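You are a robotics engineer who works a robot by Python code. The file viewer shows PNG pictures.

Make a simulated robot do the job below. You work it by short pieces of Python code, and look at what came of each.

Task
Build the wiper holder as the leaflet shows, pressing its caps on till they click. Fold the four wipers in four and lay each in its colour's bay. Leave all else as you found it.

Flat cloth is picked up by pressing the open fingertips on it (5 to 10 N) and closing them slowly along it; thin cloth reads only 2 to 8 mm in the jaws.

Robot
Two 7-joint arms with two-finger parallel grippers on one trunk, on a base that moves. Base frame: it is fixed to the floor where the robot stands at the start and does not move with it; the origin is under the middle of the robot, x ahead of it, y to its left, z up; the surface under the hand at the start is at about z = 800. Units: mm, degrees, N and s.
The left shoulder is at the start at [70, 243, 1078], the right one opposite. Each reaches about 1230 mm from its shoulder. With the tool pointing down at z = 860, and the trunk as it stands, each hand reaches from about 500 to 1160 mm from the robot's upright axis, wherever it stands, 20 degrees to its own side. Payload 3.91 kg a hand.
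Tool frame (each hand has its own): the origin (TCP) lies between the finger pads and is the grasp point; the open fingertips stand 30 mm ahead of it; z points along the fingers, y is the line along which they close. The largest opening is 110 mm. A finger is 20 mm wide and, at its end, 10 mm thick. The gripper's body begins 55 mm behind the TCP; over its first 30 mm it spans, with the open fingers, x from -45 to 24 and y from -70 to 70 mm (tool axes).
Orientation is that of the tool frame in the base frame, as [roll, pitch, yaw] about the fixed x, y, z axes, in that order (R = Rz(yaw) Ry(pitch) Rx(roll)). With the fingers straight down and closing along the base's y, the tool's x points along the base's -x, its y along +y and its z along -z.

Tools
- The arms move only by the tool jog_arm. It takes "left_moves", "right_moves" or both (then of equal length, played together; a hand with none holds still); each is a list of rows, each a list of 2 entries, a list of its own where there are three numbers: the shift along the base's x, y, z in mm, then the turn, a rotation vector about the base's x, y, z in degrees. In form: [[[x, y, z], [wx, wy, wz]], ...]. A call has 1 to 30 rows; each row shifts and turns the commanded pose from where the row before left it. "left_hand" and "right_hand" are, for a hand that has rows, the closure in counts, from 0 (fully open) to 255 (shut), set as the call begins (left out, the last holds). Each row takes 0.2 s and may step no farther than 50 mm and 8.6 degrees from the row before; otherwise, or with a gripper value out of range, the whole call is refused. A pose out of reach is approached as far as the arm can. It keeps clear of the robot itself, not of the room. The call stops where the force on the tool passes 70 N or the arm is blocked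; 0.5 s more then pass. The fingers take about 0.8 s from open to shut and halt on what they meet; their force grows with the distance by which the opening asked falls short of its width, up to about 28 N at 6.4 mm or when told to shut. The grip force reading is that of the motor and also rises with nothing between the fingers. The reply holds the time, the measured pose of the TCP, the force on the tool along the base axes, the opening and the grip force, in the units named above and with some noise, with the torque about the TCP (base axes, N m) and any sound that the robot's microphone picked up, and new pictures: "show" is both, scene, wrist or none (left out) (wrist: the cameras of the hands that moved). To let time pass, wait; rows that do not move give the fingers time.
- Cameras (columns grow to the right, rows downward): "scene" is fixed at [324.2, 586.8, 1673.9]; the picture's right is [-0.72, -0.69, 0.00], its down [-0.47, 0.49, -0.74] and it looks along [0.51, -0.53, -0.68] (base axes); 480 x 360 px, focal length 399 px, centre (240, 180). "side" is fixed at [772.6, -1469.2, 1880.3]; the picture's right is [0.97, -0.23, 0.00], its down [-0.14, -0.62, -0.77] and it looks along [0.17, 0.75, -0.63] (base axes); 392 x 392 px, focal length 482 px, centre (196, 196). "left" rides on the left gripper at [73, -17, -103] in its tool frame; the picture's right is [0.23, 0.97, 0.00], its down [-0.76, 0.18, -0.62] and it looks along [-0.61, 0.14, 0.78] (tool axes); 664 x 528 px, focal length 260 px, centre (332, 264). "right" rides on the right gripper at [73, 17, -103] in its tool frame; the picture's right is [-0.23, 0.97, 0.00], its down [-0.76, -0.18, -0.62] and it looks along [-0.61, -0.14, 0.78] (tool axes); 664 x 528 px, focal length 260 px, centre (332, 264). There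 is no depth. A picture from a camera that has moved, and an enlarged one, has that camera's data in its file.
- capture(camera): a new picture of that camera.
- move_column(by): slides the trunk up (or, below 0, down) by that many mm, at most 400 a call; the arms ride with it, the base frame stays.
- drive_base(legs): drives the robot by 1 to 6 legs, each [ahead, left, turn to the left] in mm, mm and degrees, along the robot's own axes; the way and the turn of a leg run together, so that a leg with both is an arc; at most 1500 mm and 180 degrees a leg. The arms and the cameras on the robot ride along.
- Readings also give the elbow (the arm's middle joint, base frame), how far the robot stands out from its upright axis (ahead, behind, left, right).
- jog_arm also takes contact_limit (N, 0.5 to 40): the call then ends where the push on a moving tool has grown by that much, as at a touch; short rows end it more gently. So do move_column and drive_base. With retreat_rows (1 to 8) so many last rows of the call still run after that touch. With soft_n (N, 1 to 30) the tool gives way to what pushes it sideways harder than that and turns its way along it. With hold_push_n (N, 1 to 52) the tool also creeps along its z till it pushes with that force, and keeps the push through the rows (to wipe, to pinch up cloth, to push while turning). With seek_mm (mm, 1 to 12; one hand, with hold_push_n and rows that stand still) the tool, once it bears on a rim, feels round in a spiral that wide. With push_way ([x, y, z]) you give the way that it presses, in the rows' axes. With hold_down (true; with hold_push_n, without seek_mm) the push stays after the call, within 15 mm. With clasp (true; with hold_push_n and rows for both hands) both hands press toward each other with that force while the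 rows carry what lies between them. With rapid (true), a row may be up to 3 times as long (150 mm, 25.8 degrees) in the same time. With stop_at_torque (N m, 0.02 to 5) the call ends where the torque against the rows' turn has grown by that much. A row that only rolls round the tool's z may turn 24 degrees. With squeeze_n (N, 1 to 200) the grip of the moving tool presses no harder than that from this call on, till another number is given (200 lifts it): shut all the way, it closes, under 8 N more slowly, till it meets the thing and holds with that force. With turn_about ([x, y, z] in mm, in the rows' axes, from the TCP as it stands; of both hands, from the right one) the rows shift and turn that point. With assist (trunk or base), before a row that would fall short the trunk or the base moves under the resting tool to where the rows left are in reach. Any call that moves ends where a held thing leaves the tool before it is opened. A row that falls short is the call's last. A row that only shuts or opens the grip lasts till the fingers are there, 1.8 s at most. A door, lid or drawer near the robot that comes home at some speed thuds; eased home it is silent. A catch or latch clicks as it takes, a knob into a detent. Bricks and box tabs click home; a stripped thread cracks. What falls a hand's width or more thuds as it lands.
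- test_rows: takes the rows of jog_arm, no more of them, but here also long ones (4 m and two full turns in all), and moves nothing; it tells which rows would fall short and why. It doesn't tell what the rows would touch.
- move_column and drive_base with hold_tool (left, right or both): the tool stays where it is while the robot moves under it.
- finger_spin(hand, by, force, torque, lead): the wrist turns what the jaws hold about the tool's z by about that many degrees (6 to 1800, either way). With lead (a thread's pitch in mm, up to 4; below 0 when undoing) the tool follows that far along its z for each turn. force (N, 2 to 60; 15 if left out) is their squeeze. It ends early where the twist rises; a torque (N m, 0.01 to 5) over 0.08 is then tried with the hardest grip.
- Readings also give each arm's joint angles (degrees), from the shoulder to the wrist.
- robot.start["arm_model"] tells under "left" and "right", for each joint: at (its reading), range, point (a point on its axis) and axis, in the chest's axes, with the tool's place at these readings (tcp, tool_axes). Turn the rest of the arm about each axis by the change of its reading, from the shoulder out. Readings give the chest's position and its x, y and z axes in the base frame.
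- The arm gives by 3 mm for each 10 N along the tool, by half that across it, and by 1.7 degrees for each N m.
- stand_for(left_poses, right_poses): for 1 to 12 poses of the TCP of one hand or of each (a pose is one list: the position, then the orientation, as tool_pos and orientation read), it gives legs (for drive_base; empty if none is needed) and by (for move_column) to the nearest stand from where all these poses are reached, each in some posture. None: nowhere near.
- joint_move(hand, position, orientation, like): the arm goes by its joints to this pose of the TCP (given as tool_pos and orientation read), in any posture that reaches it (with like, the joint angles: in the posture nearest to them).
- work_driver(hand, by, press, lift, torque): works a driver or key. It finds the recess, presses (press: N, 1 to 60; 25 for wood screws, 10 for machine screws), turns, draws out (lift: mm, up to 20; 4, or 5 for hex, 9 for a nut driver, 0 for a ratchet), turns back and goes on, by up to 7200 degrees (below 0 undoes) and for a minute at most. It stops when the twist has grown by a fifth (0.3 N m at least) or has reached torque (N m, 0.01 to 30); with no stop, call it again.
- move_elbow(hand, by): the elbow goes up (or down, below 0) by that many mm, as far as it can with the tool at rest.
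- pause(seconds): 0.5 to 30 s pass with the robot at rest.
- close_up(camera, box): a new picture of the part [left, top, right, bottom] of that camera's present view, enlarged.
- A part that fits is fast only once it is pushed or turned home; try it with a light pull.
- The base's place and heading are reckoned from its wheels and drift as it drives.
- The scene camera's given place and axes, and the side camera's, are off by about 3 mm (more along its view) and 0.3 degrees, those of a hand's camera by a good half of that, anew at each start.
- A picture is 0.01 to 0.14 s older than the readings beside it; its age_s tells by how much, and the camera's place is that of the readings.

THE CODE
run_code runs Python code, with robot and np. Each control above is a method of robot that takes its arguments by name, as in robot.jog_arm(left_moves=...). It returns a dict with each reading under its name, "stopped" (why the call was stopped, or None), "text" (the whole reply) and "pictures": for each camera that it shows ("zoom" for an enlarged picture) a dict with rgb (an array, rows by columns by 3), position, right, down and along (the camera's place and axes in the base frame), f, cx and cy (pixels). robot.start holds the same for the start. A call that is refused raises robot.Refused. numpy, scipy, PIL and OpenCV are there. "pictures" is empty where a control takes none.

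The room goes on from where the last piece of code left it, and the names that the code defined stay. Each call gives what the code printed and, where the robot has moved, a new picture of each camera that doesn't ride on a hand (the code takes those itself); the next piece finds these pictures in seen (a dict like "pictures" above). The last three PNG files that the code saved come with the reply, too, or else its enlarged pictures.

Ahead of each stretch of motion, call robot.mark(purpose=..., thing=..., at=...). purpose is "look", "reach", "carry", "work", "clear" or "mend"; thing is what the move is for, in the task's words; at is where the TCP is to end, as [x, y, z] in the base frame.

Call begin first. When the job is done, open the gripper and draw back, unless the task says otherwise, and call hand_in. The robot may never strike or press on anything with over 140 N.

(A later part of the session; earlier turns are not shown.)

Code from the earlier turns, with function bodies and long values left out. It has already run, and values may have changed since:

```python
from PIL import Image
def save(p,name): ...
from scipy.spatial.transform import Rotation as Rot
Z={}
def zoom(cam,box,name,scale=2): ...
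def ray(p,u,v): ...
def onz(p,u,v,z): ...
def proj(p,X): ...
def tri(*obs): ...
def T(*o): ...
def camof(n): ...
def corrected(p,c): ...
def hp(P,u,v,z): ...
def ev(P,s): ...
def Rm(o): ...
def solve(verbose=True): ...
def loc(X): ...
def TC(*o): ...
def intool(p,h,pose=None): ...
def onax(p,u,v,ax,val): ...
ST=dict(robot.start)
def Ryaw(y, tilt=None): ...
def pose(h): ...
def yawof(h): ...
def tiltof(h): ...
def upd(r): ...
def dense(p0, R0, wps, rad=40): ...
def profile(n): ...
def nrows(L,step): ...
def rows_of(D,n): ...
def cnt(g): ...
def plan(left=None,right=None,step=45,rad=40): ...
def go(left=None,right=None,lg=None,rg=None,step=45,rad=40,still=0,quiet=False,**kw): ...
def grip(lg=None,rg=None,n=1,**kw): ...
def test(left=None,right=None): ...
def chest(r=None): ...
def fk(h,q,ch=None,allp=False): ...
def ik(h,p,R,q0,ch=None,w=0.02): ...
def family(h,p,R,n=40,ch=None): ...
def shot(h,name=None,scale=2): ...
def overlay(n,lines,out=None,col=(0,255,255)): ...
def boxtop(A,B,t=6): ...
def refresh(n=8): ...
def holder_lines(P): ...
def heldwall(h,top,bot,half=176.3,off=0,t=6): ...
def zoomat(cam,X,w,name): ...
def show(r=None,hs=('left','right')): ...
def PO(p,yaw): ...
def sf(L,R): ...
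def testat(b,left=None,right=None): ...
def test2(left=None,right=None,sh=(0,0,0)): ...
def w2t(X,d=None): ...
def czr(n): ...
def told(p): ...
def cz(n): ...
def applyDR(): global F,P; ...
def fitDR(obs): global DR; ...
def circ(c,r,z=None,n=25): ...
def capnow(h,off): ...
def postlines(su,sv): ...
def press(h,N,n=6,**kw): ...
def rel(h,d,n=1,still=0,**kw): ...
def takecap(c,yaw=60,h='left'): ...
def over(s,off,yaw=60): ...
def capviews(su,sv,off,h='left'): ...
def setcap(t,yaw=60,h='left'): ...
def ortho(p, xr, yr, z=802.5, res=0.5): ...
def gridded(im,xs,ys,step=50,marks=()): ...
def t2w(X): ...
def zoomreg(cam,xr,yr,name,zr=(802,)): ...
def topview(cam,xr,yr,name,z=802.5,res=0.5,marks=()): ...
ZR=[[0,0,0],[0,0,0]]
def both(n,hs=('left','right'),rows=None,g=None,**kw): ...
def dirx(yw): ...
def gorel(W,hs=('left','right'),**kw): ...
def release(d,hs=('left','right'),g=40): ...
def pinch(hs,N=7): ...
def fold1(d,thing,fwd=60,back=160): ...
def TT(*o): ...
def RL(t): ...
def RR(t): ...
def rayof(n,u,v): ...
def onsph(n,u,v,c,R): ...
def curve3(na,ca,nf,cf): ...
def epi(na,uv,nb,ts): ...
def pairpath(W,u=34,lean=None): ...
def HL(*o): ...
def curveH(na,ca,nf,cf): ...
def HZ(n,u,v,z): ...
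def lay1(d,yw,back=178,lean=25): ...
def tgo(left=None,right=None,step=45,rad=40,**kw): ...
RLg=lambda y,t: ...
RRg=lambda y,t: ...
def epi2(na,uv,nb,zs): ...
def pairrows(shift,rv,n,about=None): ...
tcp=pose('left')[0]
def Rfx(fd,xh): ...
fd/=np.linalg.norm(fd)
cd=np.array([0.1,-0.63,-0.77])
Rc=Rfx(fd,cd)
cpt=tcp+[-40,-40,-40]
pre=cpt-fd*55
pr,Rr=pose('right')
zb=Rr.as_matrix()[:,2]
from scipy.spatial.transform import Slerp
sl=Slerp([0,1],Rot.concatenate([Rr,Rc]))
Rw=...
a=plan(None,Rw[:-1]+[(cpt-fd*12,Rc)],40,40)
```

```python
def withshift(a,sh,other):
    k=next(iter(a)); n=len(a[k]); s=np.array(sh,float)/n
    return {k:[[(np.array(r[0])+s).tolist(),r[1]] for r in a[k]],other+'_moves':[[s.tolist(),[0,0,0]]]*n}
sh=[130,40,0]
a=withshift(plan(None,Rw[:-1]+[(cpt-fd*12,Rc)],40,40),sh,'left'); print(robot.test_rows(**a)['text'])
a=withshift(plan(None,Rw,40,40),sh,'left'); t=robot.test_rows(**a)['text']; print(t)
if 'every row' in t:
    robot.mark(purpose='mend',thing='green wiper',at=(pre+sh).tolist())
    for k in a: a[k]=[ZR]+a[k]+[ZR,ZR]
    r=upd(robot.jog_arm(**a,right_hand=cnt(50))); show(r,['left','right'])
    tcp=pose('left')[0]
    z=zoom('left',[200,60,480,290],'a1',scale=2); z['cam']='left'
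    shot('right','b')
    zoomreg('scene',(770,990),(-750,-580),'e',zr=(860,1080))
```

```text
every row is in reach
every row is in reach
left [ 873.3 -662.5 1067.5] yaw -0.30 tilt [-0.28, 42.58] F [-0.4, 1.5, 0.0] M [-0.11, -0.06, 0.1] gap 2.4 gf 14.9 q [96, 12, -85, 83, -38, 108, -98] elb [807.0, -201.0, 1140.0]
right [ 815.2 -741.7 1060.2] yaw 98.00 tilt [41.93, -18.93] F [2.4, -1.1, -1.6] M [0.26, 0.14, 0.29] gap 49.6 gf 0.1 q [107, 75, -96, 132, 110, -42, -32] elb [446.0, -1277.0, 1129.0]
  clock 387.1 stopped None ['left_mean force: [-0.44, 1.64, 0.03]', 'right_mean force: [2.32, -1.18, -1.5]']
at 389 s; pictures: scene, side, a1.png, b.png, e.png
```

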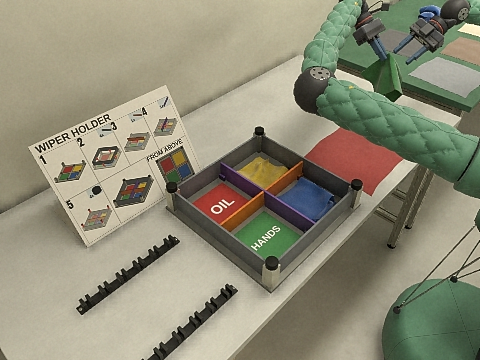

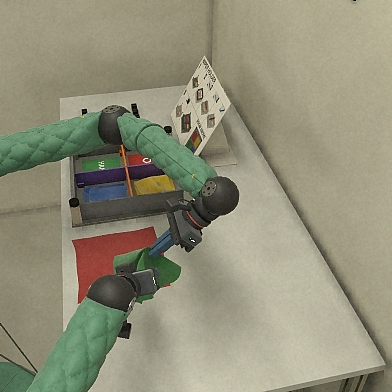

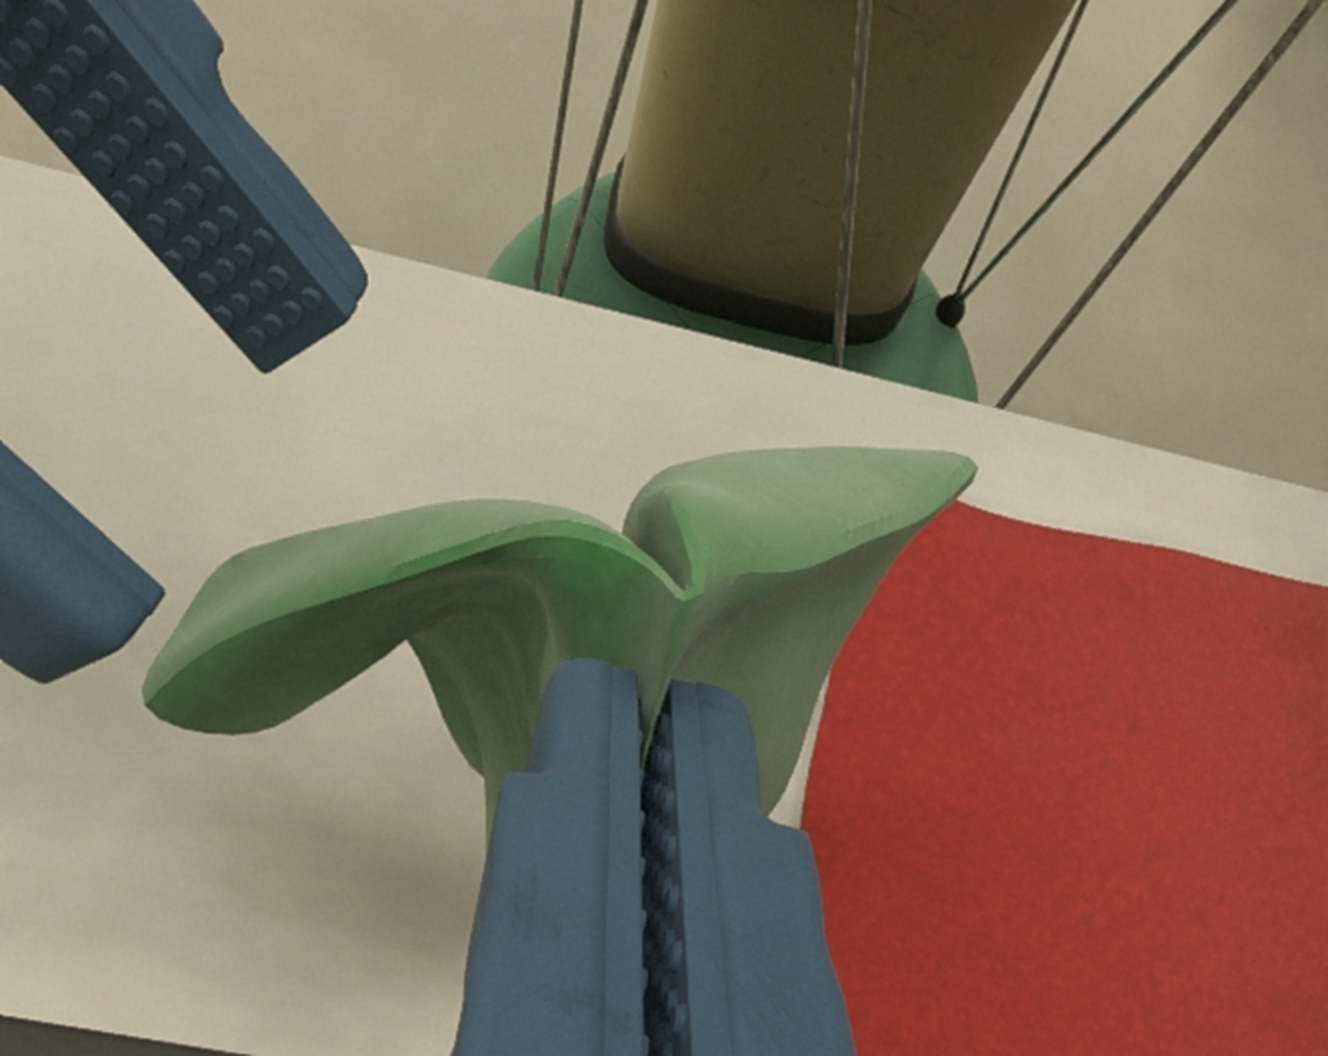

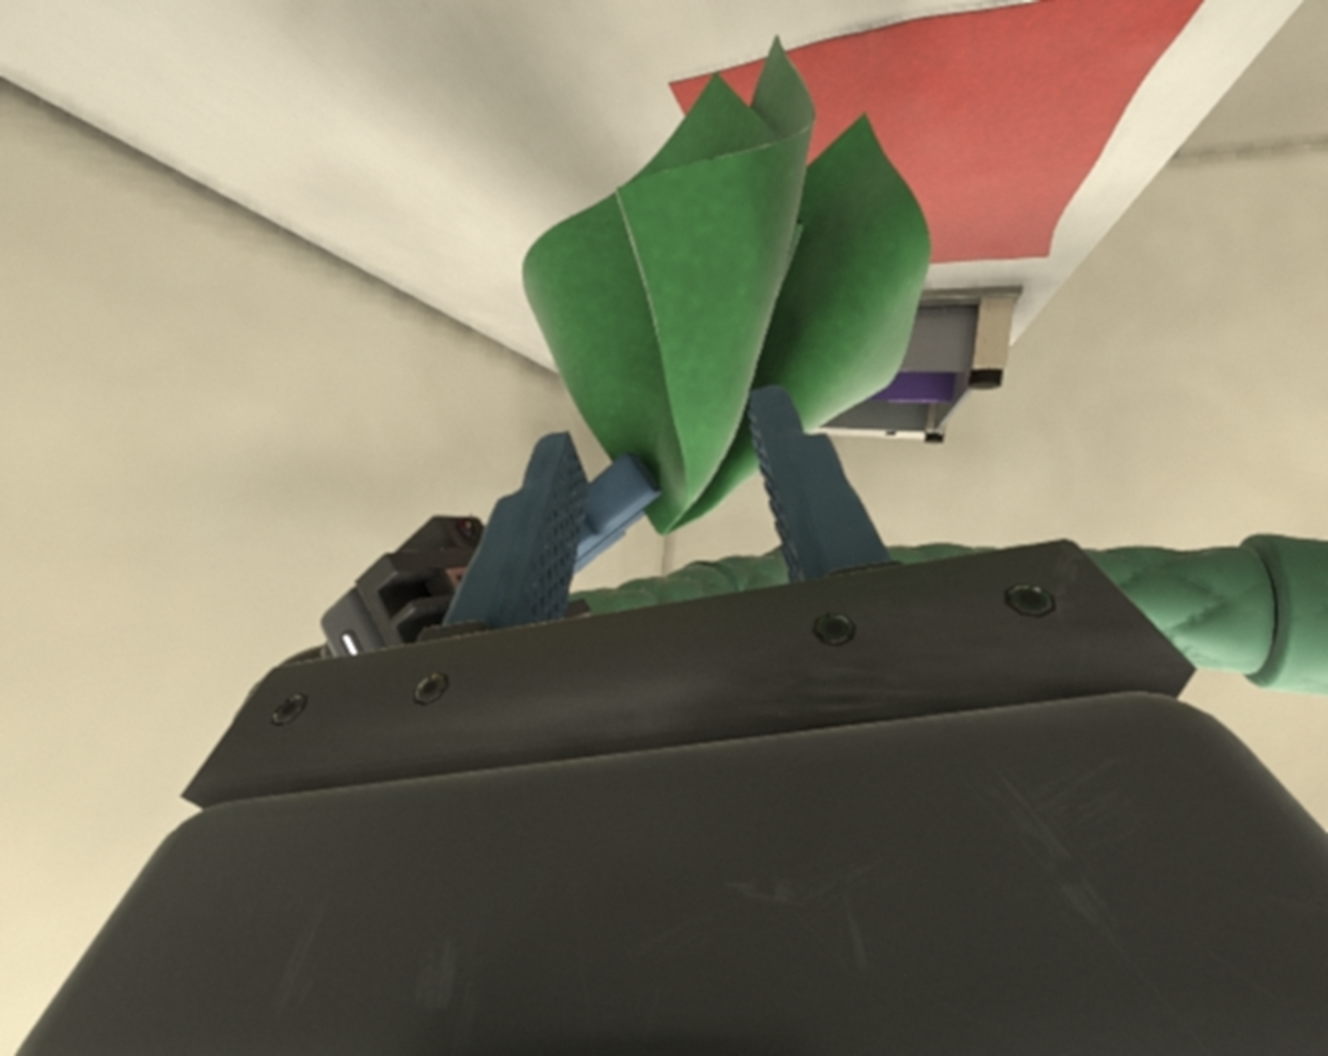

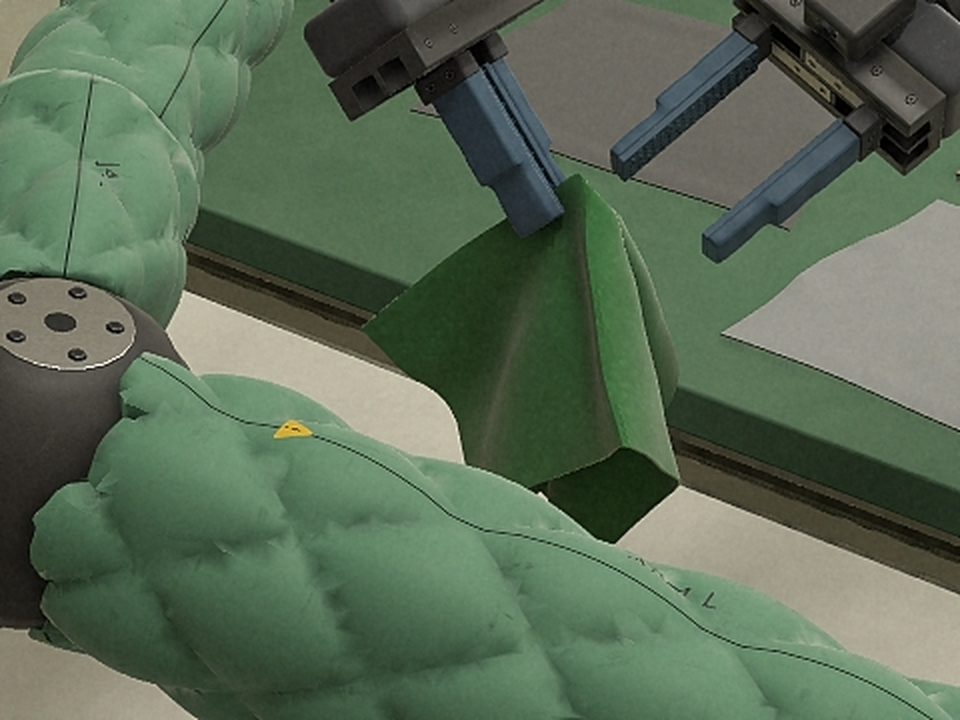

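```python
import inspect
for h in('left','right'): print(h,pose(h)[0],pose(h)[1].as_matrix().round(2).tolist(),ST[h+'_finger_gap'],ST[h+'_joint angles'])
print(tcp,fd)
a=shot('right','r_a',2); b=shot('left','l_a',2)
s=robot.capture(camera='scene')['pictures']['scene']; d_=robot.capture(camera='side')['pictures']['side']
im=Image.new('RGB',(960+784,784)); im.paste(Image.fromarray(s['rgb']).resize((960,720),Image.LANCZOS),(0,0)); im.paste(Image.fromarray(d_['rgb']).resize((784,784),Image.LANCZOS),(960,0)); im.save('fixed.png')
```

```text
left [ 873.3 -662.5 1067.5] [[-0.67, -0.0, -0.74], [0.0, 1.0, -0.0], [0.74, -0.01, -0.67]] 2.4 [96.0, 12.2, -85.1, 82.7, -37.5, 108.2, -98.3]
right [ 815.2 -741.7 1060.2] [[0.09, -0.94, 0.33], [-0.65, 0.19, 0.73], [-0.75, -0.28, -0.6]] 49.6 [107.1, 74.9, -95.6, 132.3, 109.5, -42.2, -32.4]
[ 873.3 -662.5 1067.5] [ 0.3  0.7 -0.6]
at 389 s; pictures: r_a.png, l_a.png, fixed.png
```

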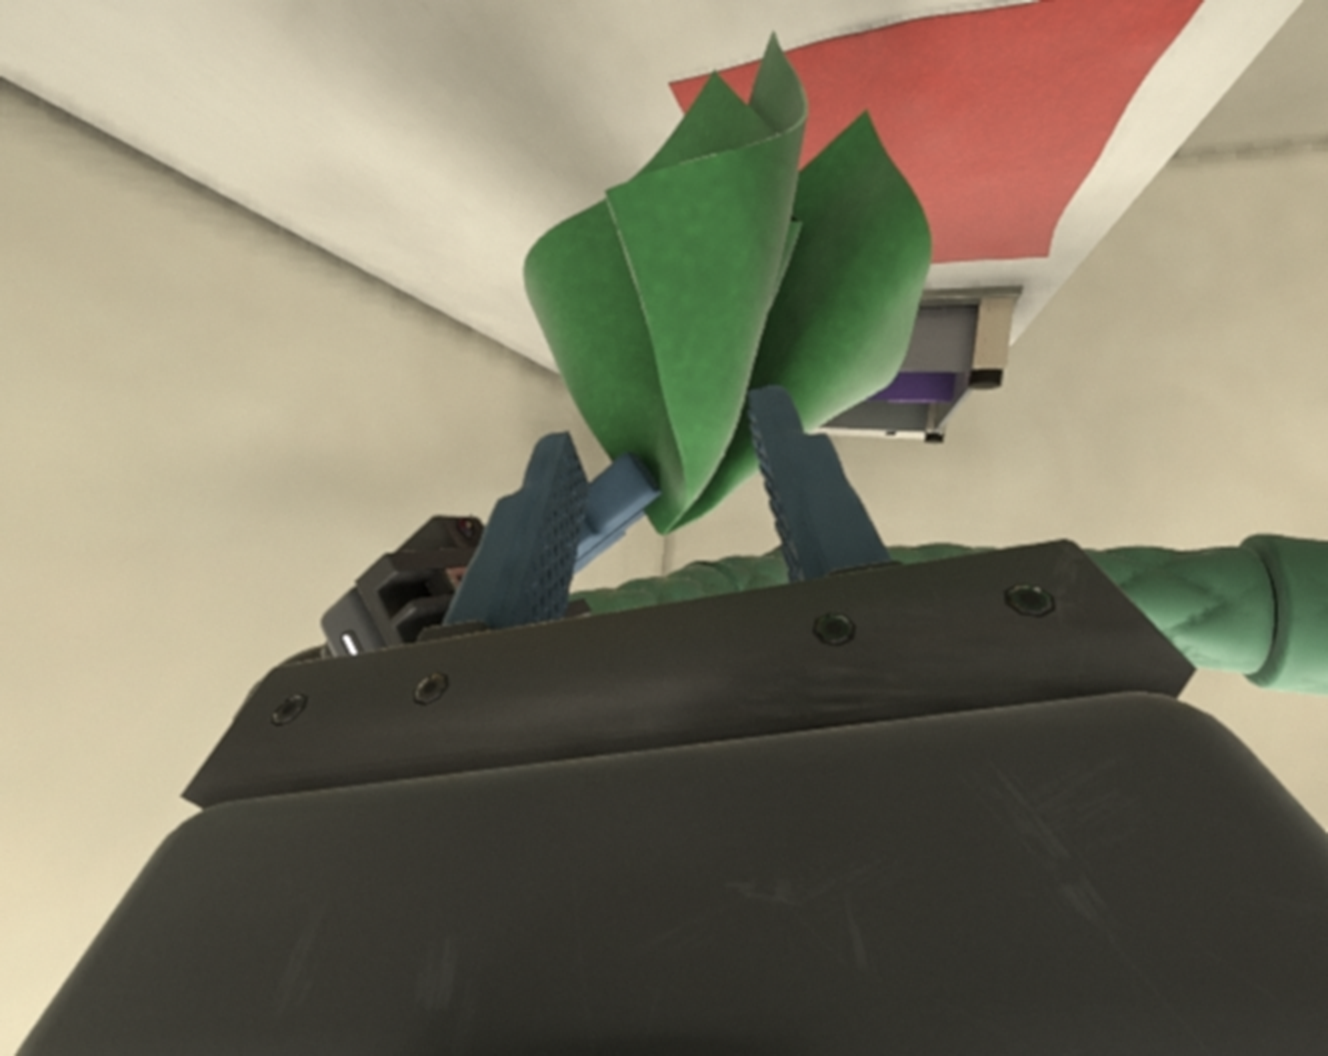

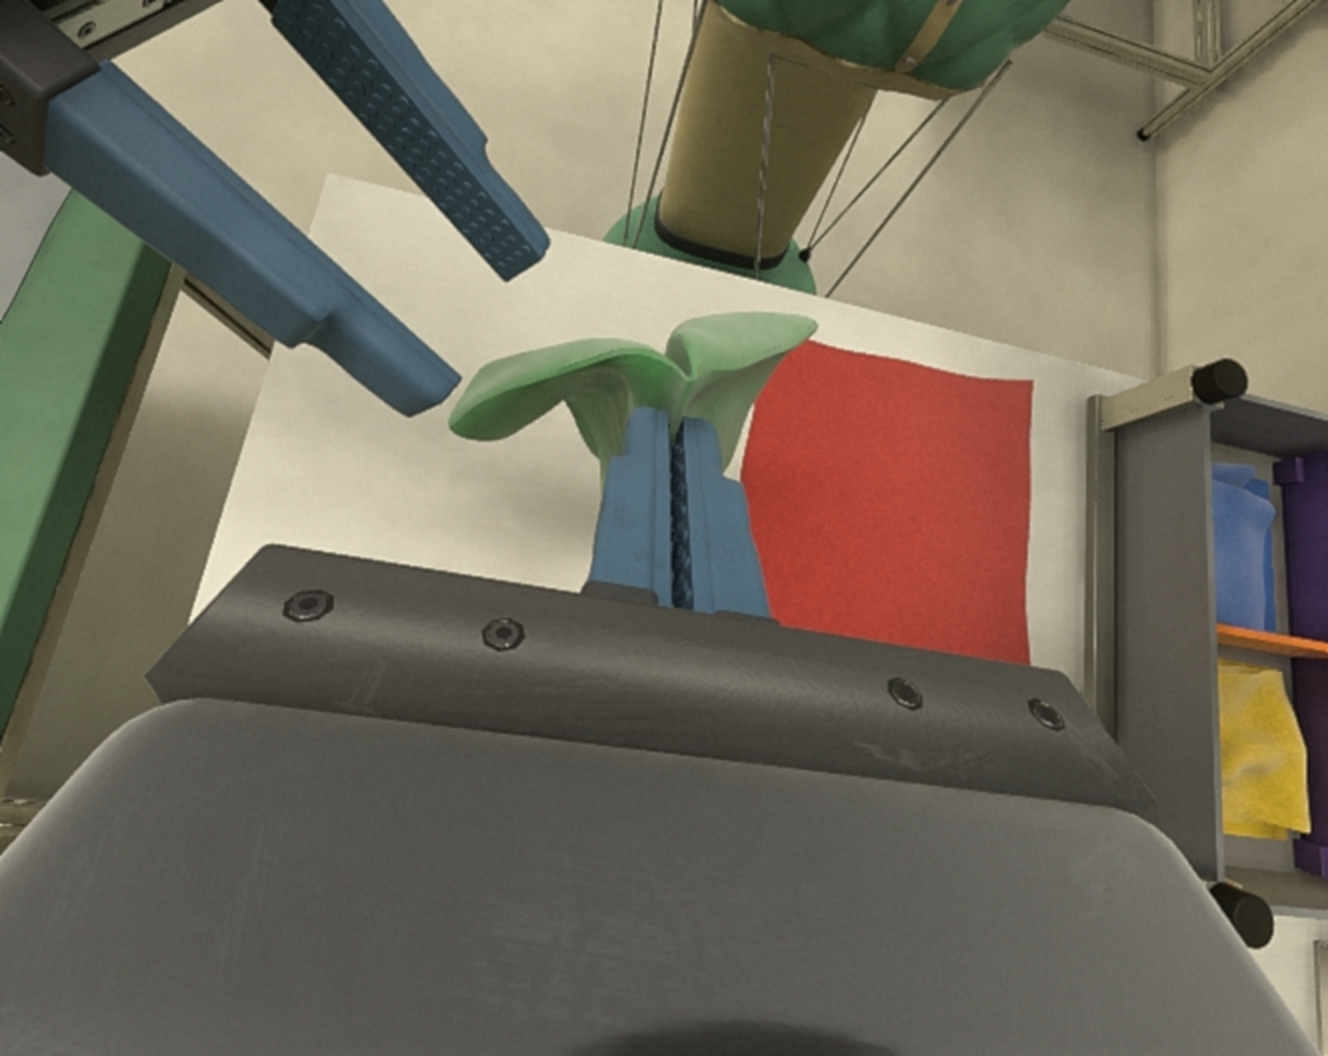

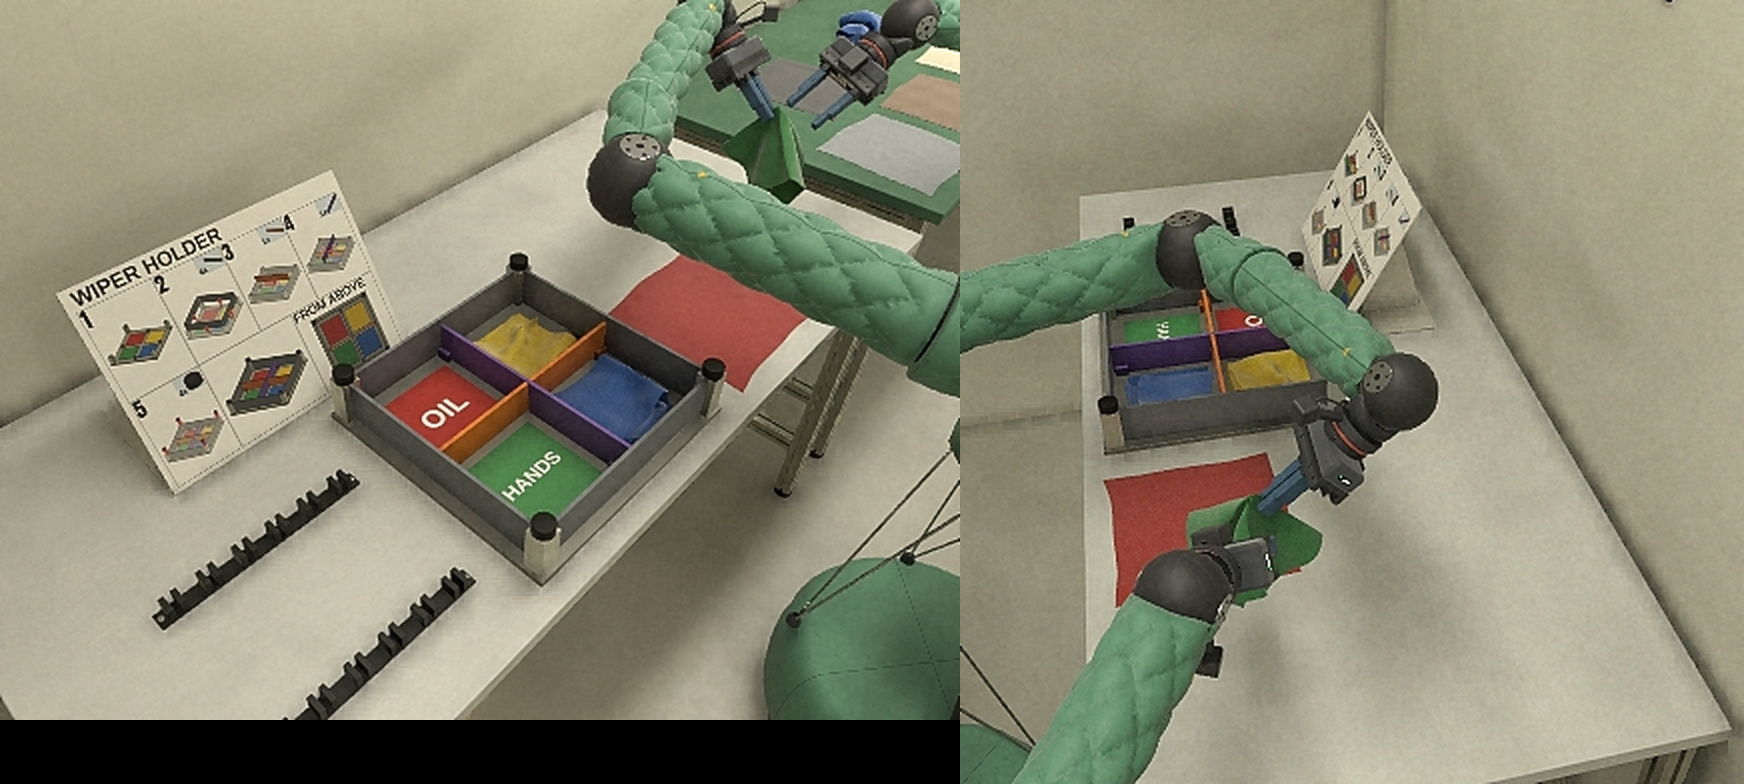

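```python
fdn=pose('right')[1].as_matrix()[:,2]
tg=tcp+np.array([-40,-40,-40])-fdn*12
print(tg, pose('right')[0], np.linalg.norm(tg-pose('right')[0]))
robot.mark(purpose='mend',thing='green wiper',at=tg.round().tolist())
r=tgo(right=[(tg,None)],step=16,still=1)
a=shot('right','r_a',2); b=shot('left','l_a',2)
```

```text
[ 829.3 -711.3 1034.7] [ 815.2 -741.7 1060.2] 42.163208640860205
right [ 830.3 -711.9 1034.7] yaw 98.00 tilt [41.93, -18.93] F [2.4, -1.2, -1.3] M [0.24, 0.14, 0.3] gap 49.6 gf 0.1 q [105, 71, -97, 132, 104, -39, -28] elb [481.0, -1264.0, 1130.0]
  clock 389.9 stopped None []
at 391 s; pictures: scene, side, r_a.png, l_a.png
```

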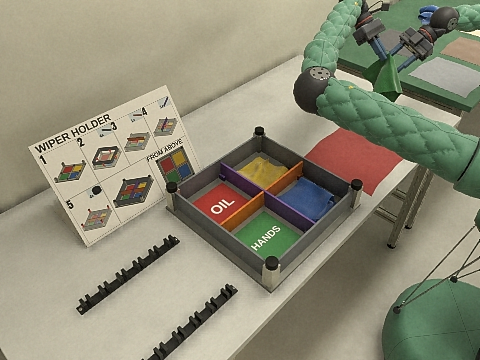

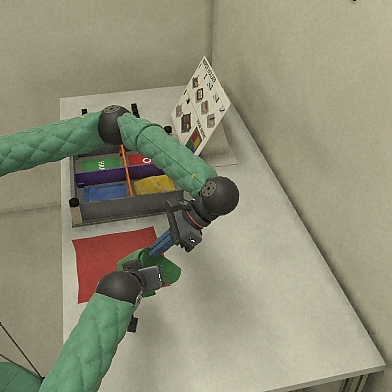

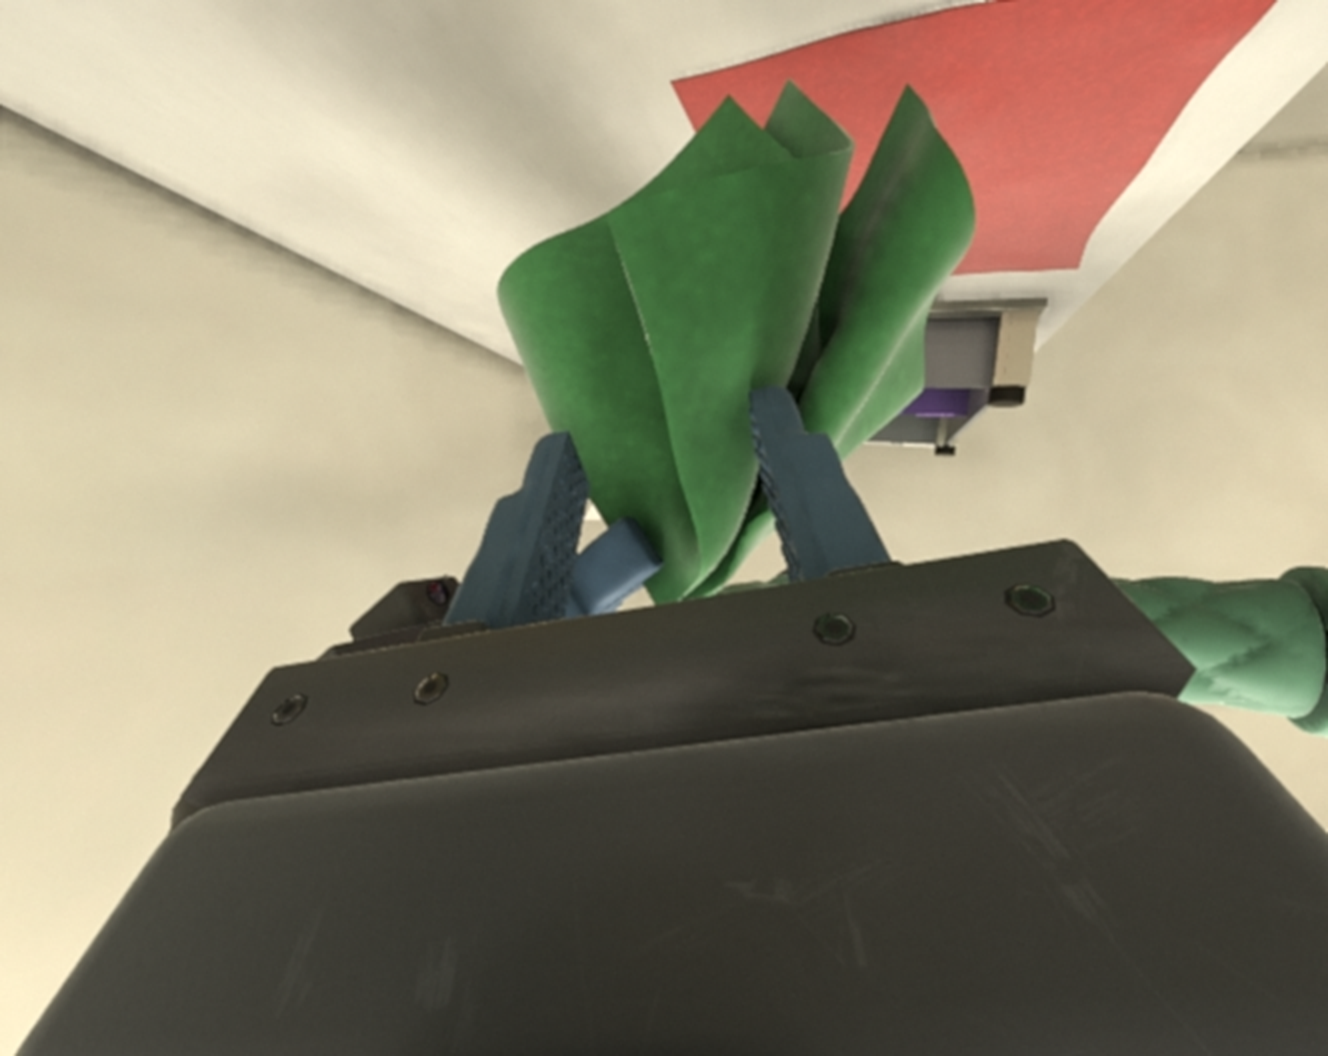

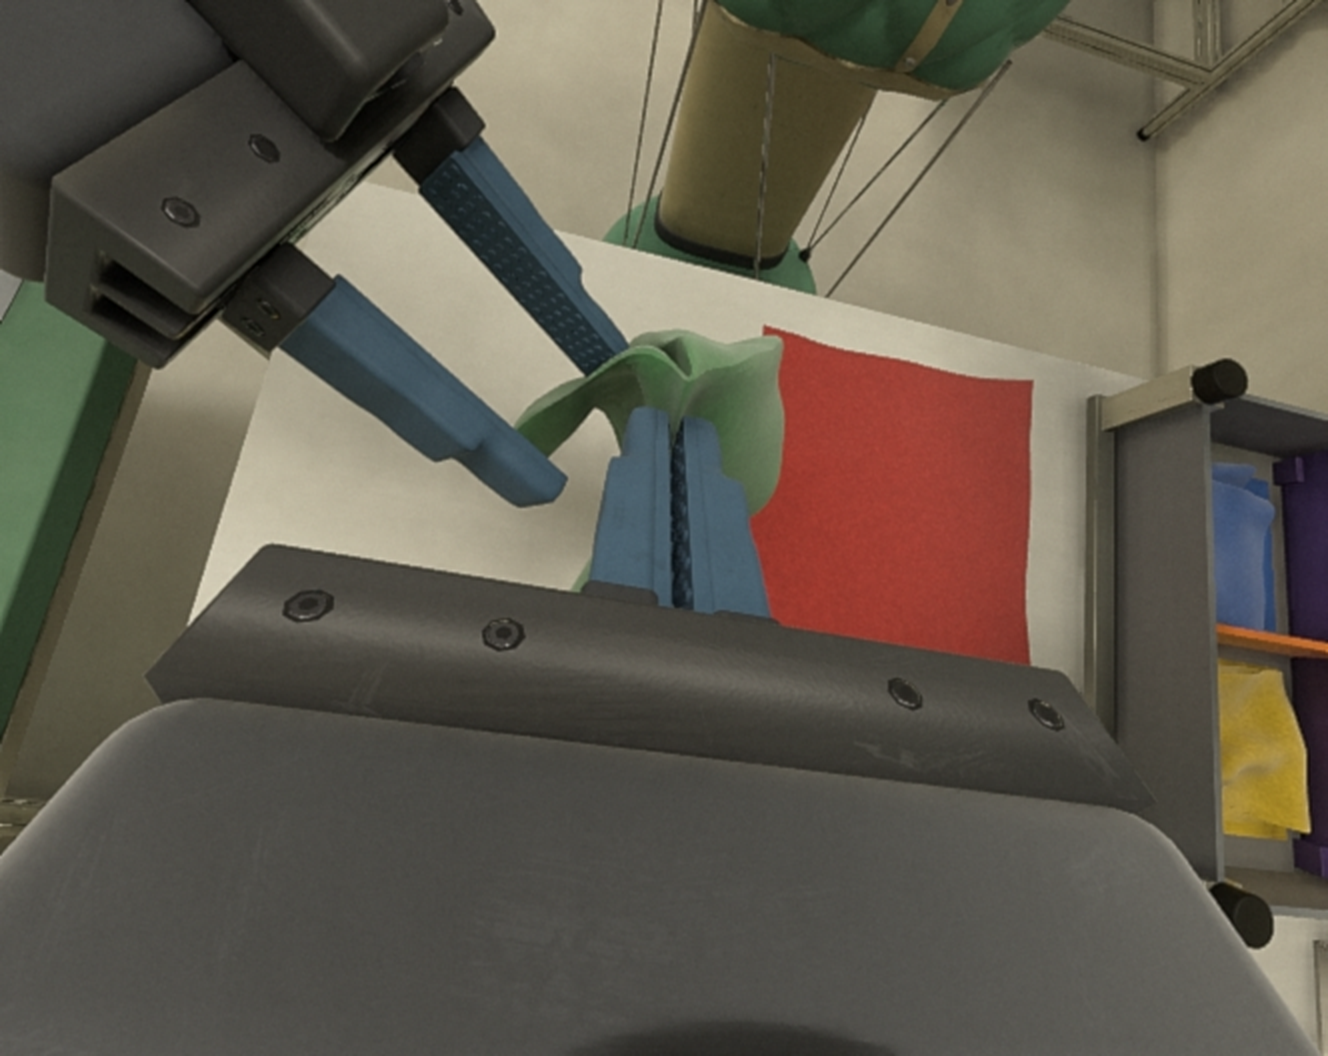

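```python
r=grip(rg=0,n=3)
a=shot('right','r_a',2); b=shot('left','l_a',2)
```

```text
right [ 830.2 -712.1 1034.9] yaw 97.50 tilt [41.84, -18.64] F [2.0, -1.4, -1.4] M [0.26, 0.11, 0.28] gap 2.0 gf 16.3 q [105, 71, -97, 132, 104, -40, -28] elb [482.0, -1264.0, 1131.0]
  clock 393.6 stopped None ['left_mean force: [-0.42, 1.5, 0.07]', 'right_mean force: [2.21, -1.28, -1.33]']
at 394 s; pictures: scene, side, r_a.png, l_a.png
```

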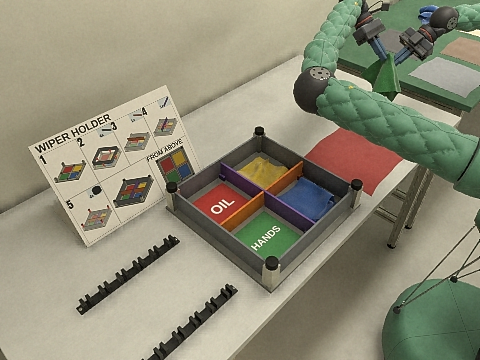

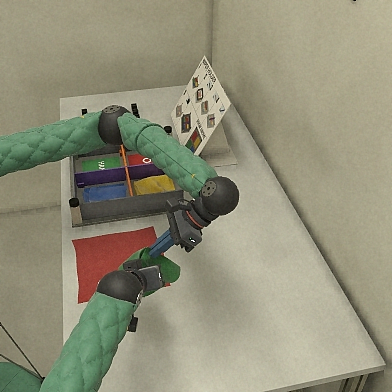

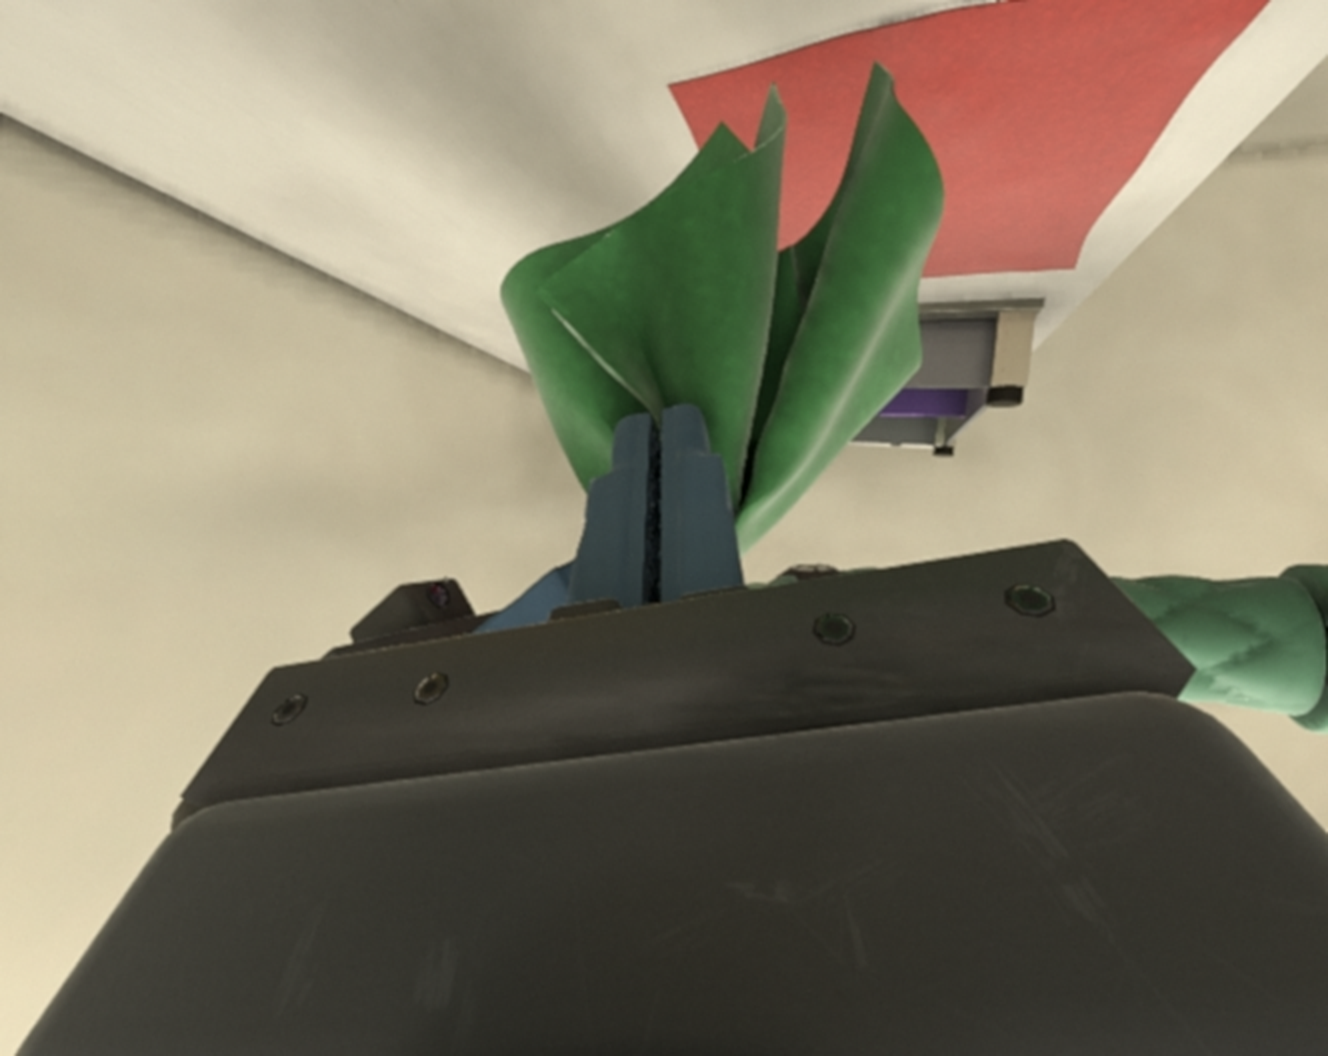

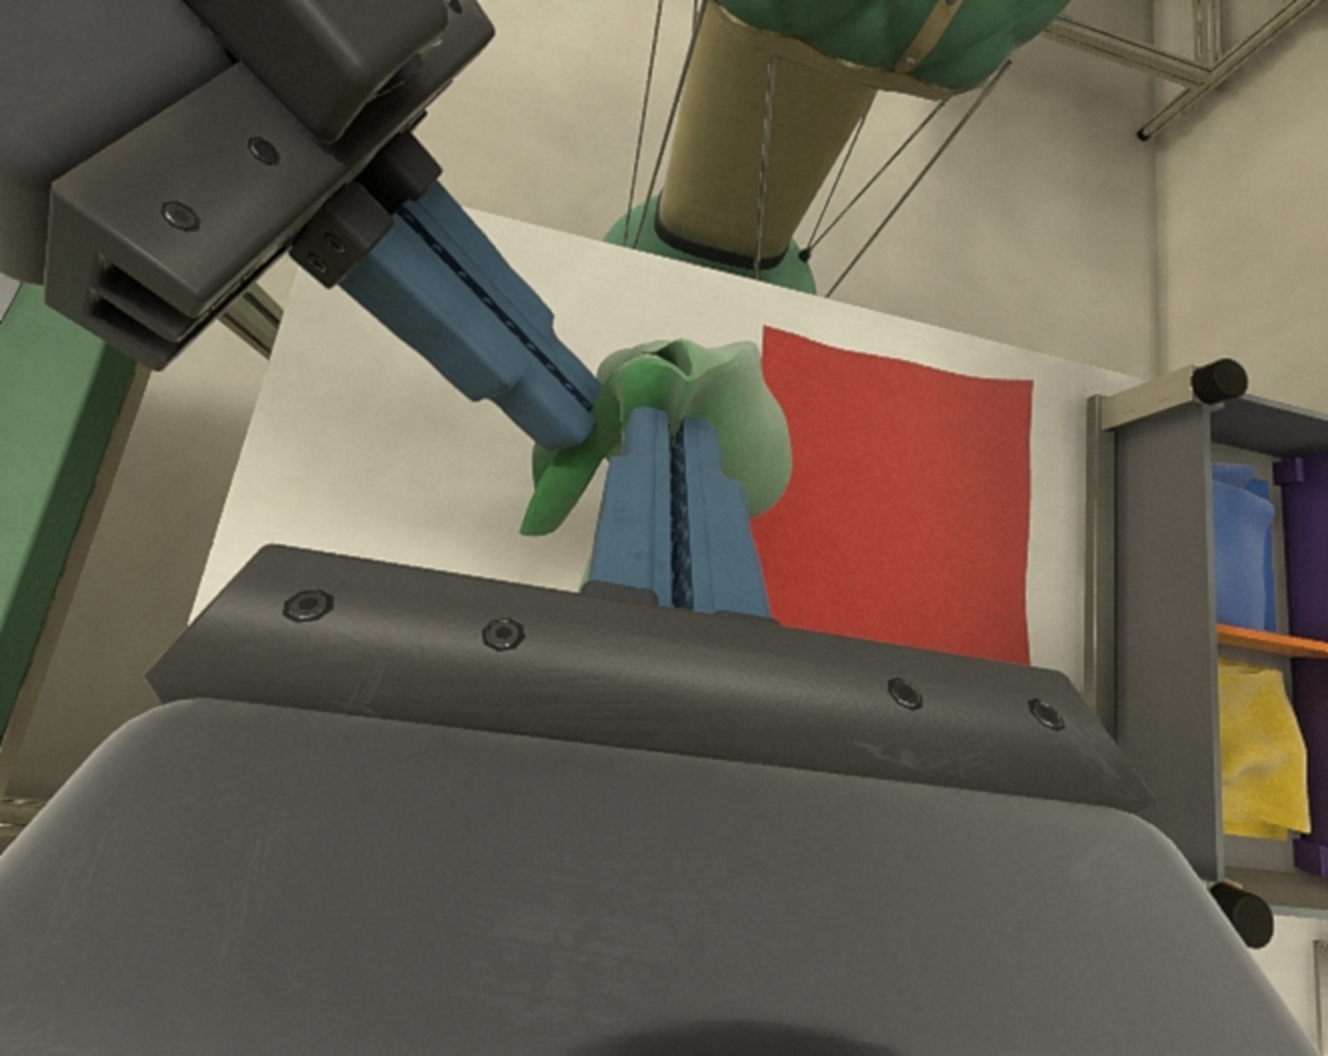

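```python
z=zoom('right',[260,140,400,280],'zr'); z['cam']='right'
z=zoom('left',[230,130,380,280],'zl'); z['cam']='left'
```

```text
at 394 s; pictures: zr.png, zl.png
```

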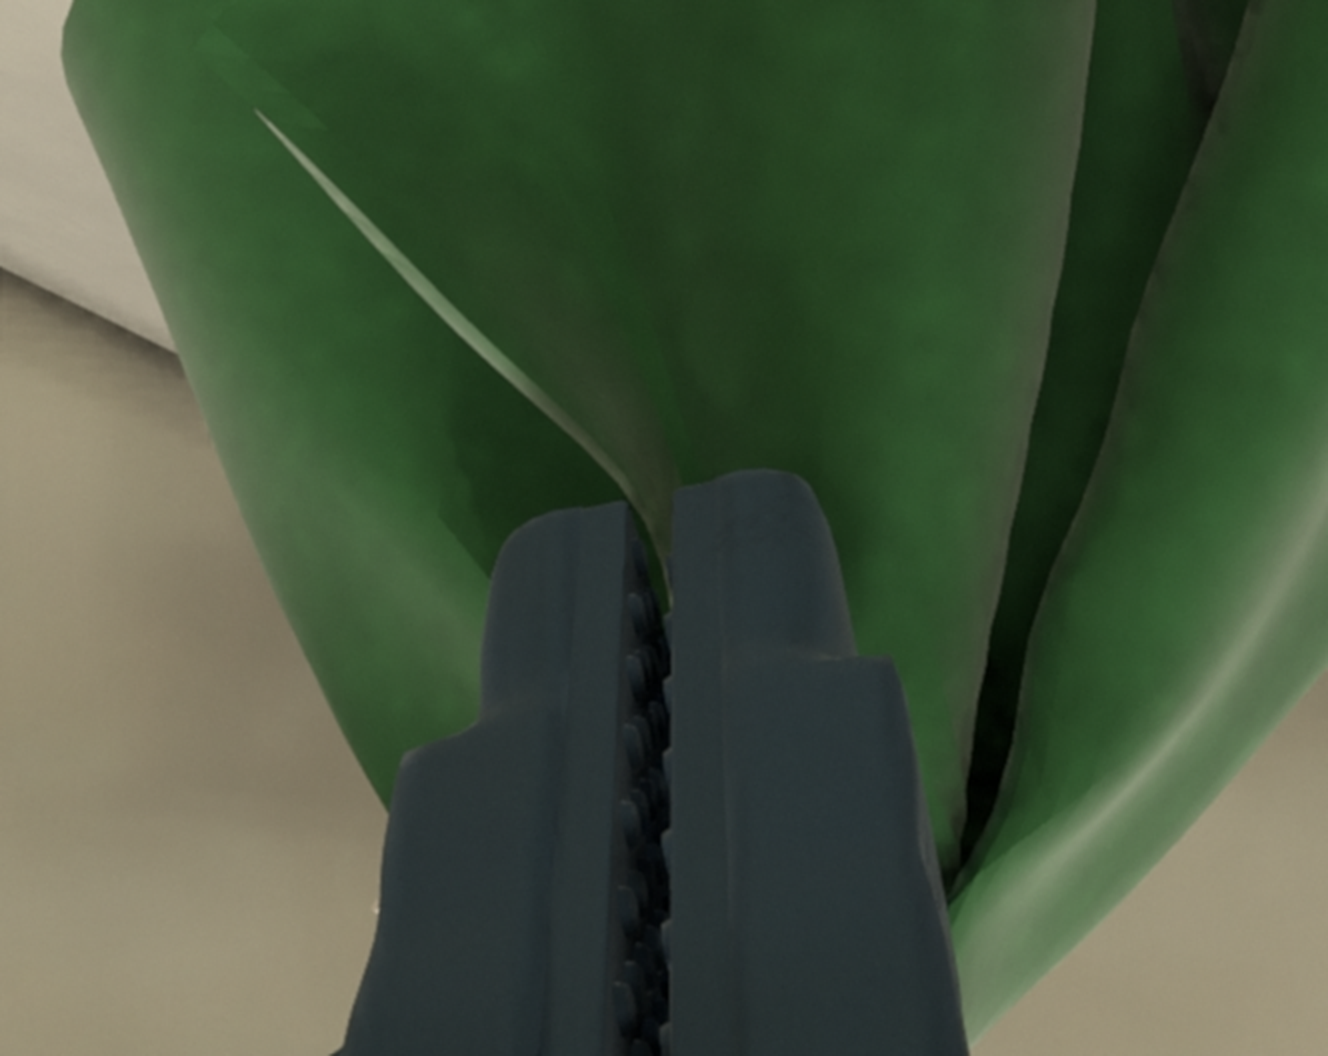

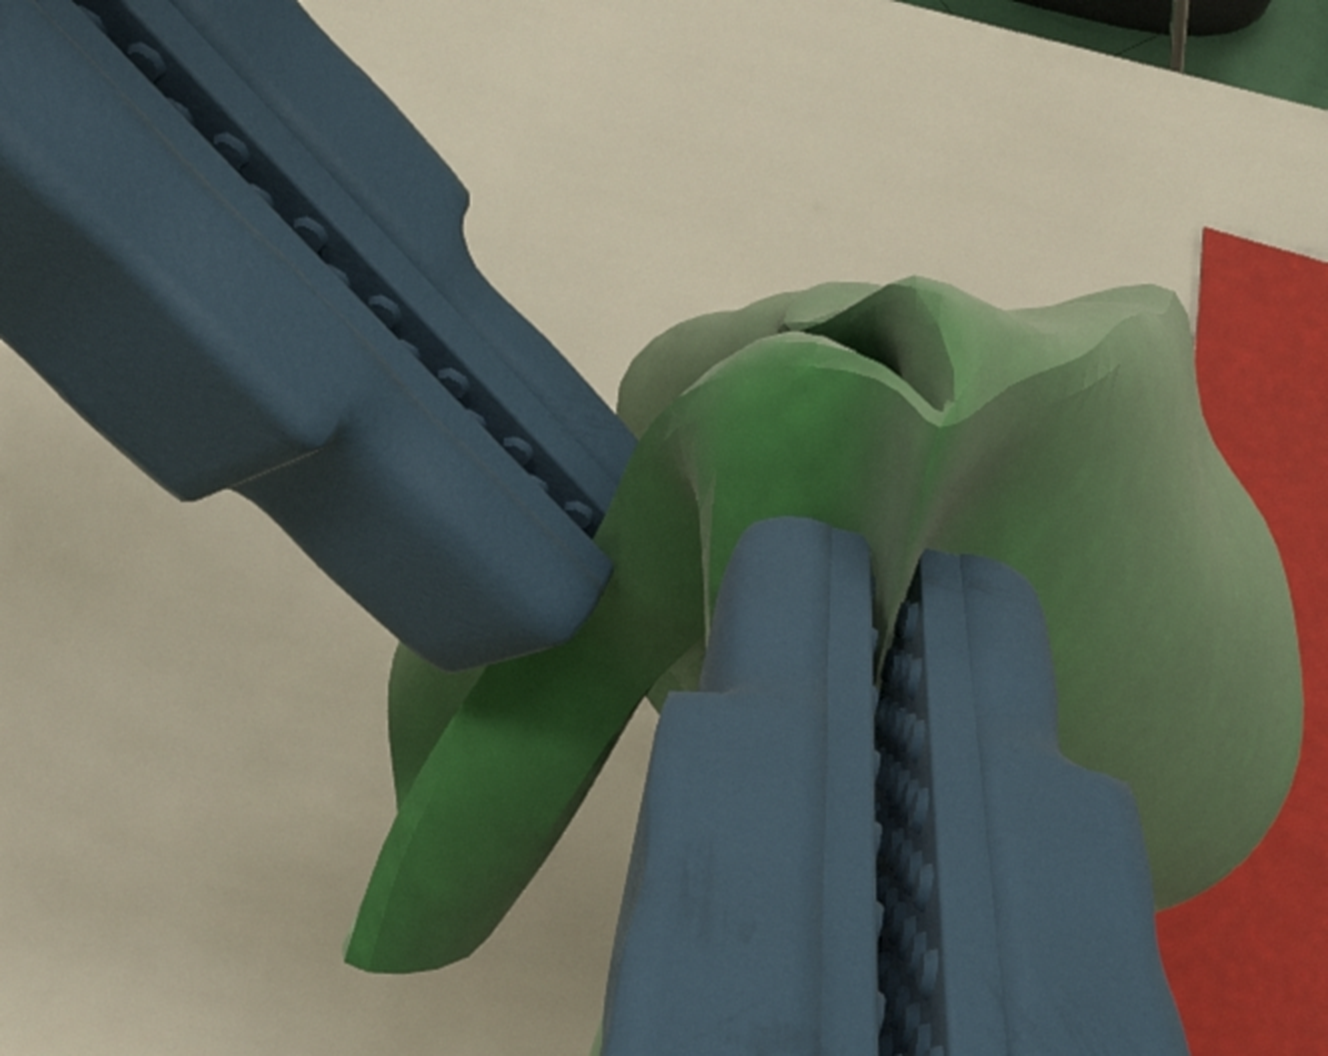

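```python
tg=pose('right')[0]+np.array([-4,-14,22])
robot.mark(purpose='mend',thing='green wiper',at=tg.round().tolist())
r=tgo(right=[(tg,None)],step=10,still=2)
a=shot('right','r_a',2); b=shot('left','l_a',2)
```

```text
right [ 826.6 -725.6 1056.7] yaw 97.40 tilt [41.82, -18.62] F [2.3, -1.0, -1.9] M [0.23, 0.12, 0.27] gap 2.0 gf 16.5 q [106, 72, -95, 131, 108, -42, -30] elb [469.0, -1269.0, 1131.0]
  clock 395.1 stopped None ['left_mean force: [-0.52, 1.29, 0.51]', 'right_mean force: [2.12, -1.1, -1.8]']
at 396 s; pictures: scene, side, r_a.png, l_a.png
```

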